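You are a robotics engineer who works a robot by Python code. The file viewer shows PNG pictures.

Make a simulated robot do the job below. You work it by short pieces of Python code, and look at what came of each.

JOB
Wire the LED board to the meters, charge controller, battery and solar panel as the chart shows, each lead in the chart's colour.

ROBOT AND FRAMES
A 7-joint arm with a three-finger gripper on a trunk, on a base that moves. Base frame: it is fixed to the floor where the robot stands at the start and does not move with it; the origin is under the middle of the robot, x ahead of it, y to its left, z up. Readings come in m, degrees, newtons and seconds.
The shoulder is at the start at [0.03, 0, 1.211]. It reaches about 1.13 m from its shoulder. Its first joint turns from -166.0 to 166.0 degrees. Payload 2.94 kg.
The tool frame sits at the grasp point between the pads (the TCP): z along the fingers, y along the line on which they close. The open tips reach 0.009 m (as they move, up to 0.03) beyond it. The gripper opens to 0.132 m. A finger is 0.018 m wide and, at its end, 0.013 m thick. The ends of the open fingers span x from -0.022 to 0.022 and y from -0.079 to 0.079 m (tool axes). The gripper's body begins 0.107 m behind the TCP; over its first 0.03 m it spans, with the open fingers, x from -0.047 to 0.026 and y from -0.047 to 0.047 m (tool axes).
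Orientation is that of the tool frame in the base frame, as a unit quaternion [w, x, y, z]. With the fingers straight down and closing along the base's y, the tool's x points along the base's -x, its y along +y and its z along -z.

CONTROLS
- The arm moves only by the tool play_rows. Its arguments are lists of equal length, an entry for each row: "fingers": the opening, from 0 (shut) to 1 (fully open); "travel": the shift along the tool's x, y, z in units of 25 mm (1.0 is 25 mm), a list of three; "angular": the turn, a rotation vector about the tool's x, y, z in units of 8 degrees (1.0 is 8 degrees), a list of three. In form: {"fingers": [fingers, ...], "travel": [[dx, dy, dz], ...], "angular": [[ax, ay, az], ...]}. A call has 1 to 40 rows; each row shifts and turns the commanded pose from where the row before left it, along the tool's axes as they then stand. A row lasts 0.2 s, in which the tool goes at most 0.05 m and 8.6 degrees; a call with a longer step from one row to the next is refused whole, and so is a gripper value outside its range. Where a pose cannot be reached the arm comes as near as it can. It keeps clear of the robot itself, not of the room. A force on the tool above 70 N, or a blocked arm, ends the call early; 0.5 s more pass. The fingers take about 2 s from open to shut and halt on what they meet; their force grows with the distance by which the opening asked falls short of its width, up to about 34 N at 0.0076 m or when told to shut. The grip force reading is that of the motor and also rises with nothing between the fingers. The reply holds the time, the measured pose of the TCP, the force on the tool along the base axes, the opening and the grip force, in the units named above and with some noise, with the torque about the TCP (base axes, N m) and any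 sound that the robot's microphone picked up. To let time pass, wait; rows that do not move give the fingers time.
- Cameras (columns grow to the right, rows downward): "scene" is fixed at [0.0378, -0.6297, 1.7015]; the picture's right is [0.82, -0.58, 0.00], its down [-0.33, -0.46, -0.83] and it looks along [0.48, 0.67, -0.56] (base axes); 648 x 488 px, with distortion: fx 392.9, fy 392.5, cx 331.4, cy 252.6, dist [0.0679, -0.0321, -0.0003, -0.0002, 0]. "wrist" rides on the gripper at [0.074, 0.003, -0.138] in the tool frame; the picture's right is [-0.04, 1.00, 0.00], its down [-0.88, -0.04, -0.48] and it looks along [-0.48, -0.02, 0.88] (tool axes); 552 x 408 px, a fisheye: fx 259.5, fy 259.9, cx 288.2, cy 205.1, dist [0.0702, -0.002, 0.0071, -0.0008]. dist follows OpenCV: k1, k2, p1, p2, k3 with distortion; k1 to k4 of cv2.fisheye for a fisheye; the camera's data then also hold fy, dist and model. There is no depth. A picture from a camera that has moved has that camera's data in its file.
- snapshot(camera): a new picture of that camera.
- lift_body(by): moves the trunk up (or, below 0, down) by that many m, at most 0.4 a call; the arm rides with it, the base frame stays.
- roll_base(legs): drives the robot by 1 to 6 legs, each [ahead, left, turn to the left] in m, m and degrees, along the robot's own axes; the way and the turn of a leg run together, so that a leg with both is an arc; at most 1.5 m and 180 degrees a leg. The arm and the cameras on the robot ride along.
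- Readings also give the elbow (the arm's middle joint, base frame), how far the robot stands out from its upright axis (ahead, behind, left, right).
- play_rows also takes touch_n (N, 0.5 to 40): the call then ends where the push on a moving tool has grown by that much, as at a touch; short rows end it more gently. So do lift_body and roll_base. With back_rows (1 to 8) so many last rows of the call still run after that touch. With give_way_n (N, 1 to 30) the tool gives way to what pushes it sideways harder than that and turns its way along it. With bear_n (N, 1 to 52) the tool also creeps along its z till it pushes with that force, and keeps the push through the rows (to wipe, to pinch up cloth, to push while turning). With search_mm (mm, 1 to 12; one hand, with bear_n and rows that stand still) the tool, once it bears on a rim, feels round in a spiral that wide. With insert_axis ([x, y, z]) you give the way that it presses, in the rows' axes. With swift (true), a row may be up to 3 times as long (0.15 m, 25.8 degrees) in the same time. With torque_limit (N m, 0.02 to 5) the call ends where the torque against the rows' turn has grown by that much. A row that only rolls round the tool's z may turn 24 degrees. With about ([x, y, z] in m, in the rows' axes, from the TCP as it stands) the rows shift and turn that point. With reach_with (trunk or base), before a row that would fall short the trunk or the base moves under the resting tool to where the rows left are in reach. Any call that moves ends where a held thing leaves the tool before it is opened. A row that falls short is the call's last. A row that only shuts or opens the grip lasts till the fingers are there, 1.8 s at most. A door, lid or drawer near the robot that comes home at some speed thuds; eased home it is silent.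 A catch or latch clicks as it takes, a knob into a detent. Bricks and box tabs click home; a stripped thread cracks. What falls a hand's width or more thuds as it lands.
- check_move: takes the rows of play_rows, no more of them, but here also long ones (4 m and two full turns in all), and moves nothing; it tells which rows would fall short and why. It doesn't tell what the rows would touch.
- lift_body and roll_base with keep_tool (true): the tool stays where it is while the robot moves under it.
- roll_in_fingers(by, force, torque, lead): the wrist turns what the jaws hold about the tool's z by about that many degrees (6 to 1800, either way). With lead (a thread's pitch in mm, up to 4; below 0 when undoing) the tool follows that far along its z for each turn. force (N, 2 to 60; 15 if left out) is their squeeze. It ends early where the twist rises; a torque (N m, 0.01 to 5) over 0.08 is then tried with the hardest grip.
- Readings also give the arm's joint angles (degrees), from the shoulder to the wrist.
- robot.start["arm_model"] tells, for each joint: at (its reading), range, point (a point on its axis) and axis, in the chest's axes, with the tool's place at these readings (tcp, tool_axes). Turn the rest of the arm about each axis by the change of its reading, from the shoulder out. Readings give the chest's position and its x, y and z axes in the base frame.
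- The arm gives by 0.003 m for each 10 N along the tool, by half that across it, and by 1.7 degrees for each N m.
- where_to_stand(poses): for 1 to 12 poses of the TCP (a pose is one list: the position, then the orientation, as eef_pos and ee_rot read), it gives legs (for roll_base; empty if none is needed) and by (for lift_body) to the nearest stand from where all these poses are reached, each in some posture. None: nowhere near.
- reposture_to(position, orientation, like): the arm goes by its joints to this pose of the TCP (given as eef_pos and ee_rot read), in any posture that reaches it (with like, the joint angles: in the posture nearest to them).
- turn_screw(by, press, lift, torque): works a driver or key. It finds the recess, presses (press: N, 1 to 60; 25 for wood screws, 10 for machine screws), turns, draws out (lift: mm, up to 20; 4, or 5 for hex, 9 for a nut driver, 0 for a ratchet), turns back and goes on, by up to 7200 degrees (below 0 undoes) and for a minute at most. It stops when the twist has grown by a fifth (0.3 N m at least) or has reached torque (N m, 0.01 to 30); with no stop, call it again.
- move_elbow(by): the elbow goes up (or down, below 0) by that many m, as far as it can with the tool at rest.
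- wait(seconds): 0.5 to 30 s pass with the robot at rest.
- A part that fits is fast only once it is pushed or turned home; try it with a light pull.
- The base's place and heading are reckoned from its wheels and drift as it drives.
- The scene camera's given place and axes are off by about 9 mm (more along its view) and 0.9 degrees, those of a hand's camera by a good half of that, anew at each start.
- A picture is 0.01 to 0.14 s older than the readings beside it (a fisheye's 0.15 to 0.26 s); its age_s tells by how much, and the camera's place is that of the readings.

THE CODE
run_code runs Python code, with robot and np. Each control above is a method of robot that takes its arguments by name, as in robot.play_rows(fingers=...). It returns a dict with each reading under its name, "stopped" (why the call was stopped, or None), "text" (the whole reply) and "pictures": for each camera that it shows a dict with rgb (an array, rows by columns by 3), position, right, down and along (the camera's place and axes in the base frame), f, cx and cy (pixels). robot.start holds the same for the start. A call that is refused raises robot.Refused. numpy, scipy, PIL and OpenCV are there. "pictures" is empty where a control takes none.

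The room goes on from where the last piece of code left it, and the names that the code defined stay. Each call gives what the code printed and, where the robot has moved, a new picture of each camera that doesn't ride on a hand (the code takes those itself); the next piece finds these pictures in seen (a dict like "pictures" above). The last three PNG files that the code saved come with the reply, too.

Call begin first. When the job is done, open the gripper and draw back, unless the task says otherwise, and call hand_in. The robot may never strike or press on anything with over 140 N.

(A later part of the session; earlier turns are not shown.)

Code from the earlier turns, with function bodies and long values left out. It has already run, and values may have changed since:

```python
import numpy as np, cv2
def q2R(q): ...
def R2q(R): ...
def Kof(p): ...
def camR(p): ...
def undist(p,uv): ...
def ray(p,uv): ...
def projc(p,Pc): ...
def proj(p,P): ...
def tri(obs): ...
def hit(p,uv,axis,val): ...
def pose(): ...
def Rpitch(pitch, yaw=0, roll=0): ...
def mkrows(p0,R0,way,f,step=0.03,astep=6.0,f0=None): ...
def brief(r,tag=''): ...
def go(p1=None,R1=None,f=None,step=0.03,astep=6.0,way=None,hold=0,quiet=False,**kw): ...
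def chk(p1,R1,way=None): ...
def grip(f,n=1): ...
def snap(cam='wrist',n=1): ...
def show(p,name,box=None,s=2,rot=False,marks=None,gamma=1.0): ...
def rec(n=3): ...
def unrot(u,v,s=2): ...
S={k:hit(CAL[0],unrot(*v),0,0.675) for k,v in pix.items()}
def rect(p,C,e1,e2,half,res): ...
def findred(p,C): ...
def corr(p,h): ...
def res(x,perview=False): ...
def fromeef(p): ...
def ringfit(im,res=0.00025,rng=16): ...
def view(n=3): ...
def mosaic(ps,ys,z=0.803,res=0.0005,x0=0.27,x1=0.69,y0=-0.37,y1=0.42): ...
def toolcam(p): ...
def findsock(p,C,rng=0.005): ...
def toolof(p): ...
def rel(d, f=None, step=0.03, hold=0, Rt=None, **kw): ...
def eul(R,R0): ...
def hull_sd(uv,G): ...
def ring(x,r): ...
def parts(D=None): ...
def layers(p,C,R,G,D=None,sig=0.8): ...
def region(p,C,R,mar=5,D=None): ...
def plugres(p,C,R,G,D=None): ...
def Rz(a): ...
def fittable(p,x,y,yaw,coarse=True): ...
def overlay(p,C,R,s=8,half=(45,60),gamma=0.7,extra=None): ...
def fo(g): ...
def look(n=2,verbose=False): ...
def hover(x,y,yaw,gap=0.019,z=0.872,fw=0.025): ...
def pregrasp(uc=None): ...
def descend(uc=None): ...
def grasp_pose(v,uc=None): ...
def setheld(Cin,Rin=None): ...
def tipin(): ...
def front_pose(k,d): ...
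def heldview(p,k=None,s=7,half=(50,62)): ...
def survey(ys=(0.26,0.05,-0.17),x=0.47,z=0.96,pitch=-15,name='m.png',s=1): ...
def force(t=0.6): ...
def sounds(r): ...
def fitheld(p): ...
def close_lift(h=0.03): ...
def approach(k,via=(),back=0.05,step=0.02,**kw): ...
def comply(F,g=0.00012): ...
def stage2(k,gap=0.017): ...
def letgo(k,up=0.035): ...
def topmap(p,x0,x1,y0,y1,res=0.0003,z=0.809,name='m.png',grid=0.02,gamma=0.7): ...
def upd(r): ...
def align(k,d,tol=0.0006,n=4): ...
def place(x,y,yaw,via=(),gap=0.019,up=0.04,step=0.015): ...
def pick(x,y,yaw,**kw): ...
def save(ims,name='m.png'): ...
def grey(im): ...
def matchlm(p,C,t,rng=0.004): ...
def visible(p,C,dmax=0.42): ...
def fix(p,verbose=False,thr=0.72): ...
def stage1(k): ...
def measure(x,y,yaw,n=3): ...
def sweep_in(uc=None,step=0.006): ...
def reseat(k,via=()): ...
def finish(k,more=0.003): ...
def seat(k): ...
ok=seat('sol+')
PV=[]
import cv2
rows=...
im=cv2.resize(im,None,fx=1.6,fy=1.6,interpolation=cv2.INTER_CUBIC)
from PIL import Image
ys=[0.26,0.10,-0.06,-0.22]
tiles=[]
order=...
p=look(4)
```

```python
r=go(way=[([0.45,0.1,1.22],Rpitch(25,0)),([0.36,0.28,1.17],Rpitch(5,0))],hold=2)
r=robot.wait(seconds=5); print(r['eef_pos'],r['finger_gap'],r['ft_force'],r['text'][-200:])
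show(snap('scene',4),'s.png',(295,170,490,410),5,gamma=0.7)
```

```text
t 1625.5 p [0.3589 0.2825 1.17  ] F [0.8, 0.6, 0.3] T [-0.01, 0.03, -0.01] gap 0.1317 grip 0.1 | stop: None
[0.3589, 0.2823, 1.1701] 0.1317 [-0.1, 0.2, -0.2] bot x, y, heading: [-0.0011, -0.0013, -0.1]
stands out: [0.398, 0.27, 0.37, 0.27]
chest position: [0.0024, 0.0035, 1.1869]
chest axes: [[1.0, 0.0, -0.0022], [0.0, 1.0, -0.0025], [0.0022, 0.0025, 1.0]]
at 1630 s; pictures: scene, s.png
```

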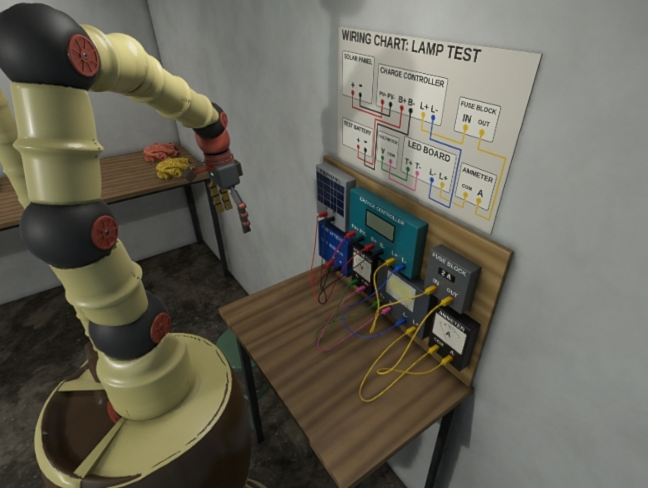

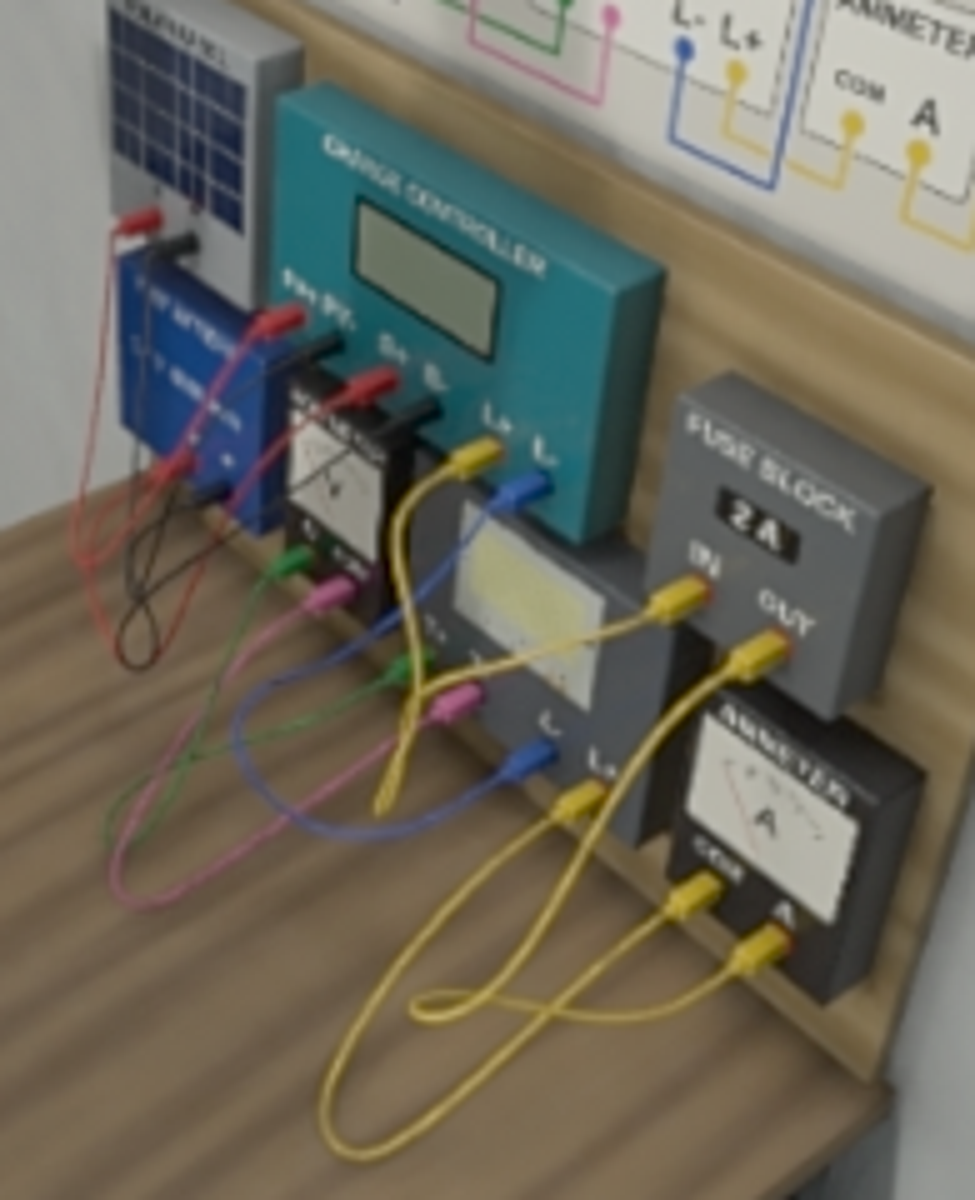

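Request:
hand_in()

```text
Handed in.
```

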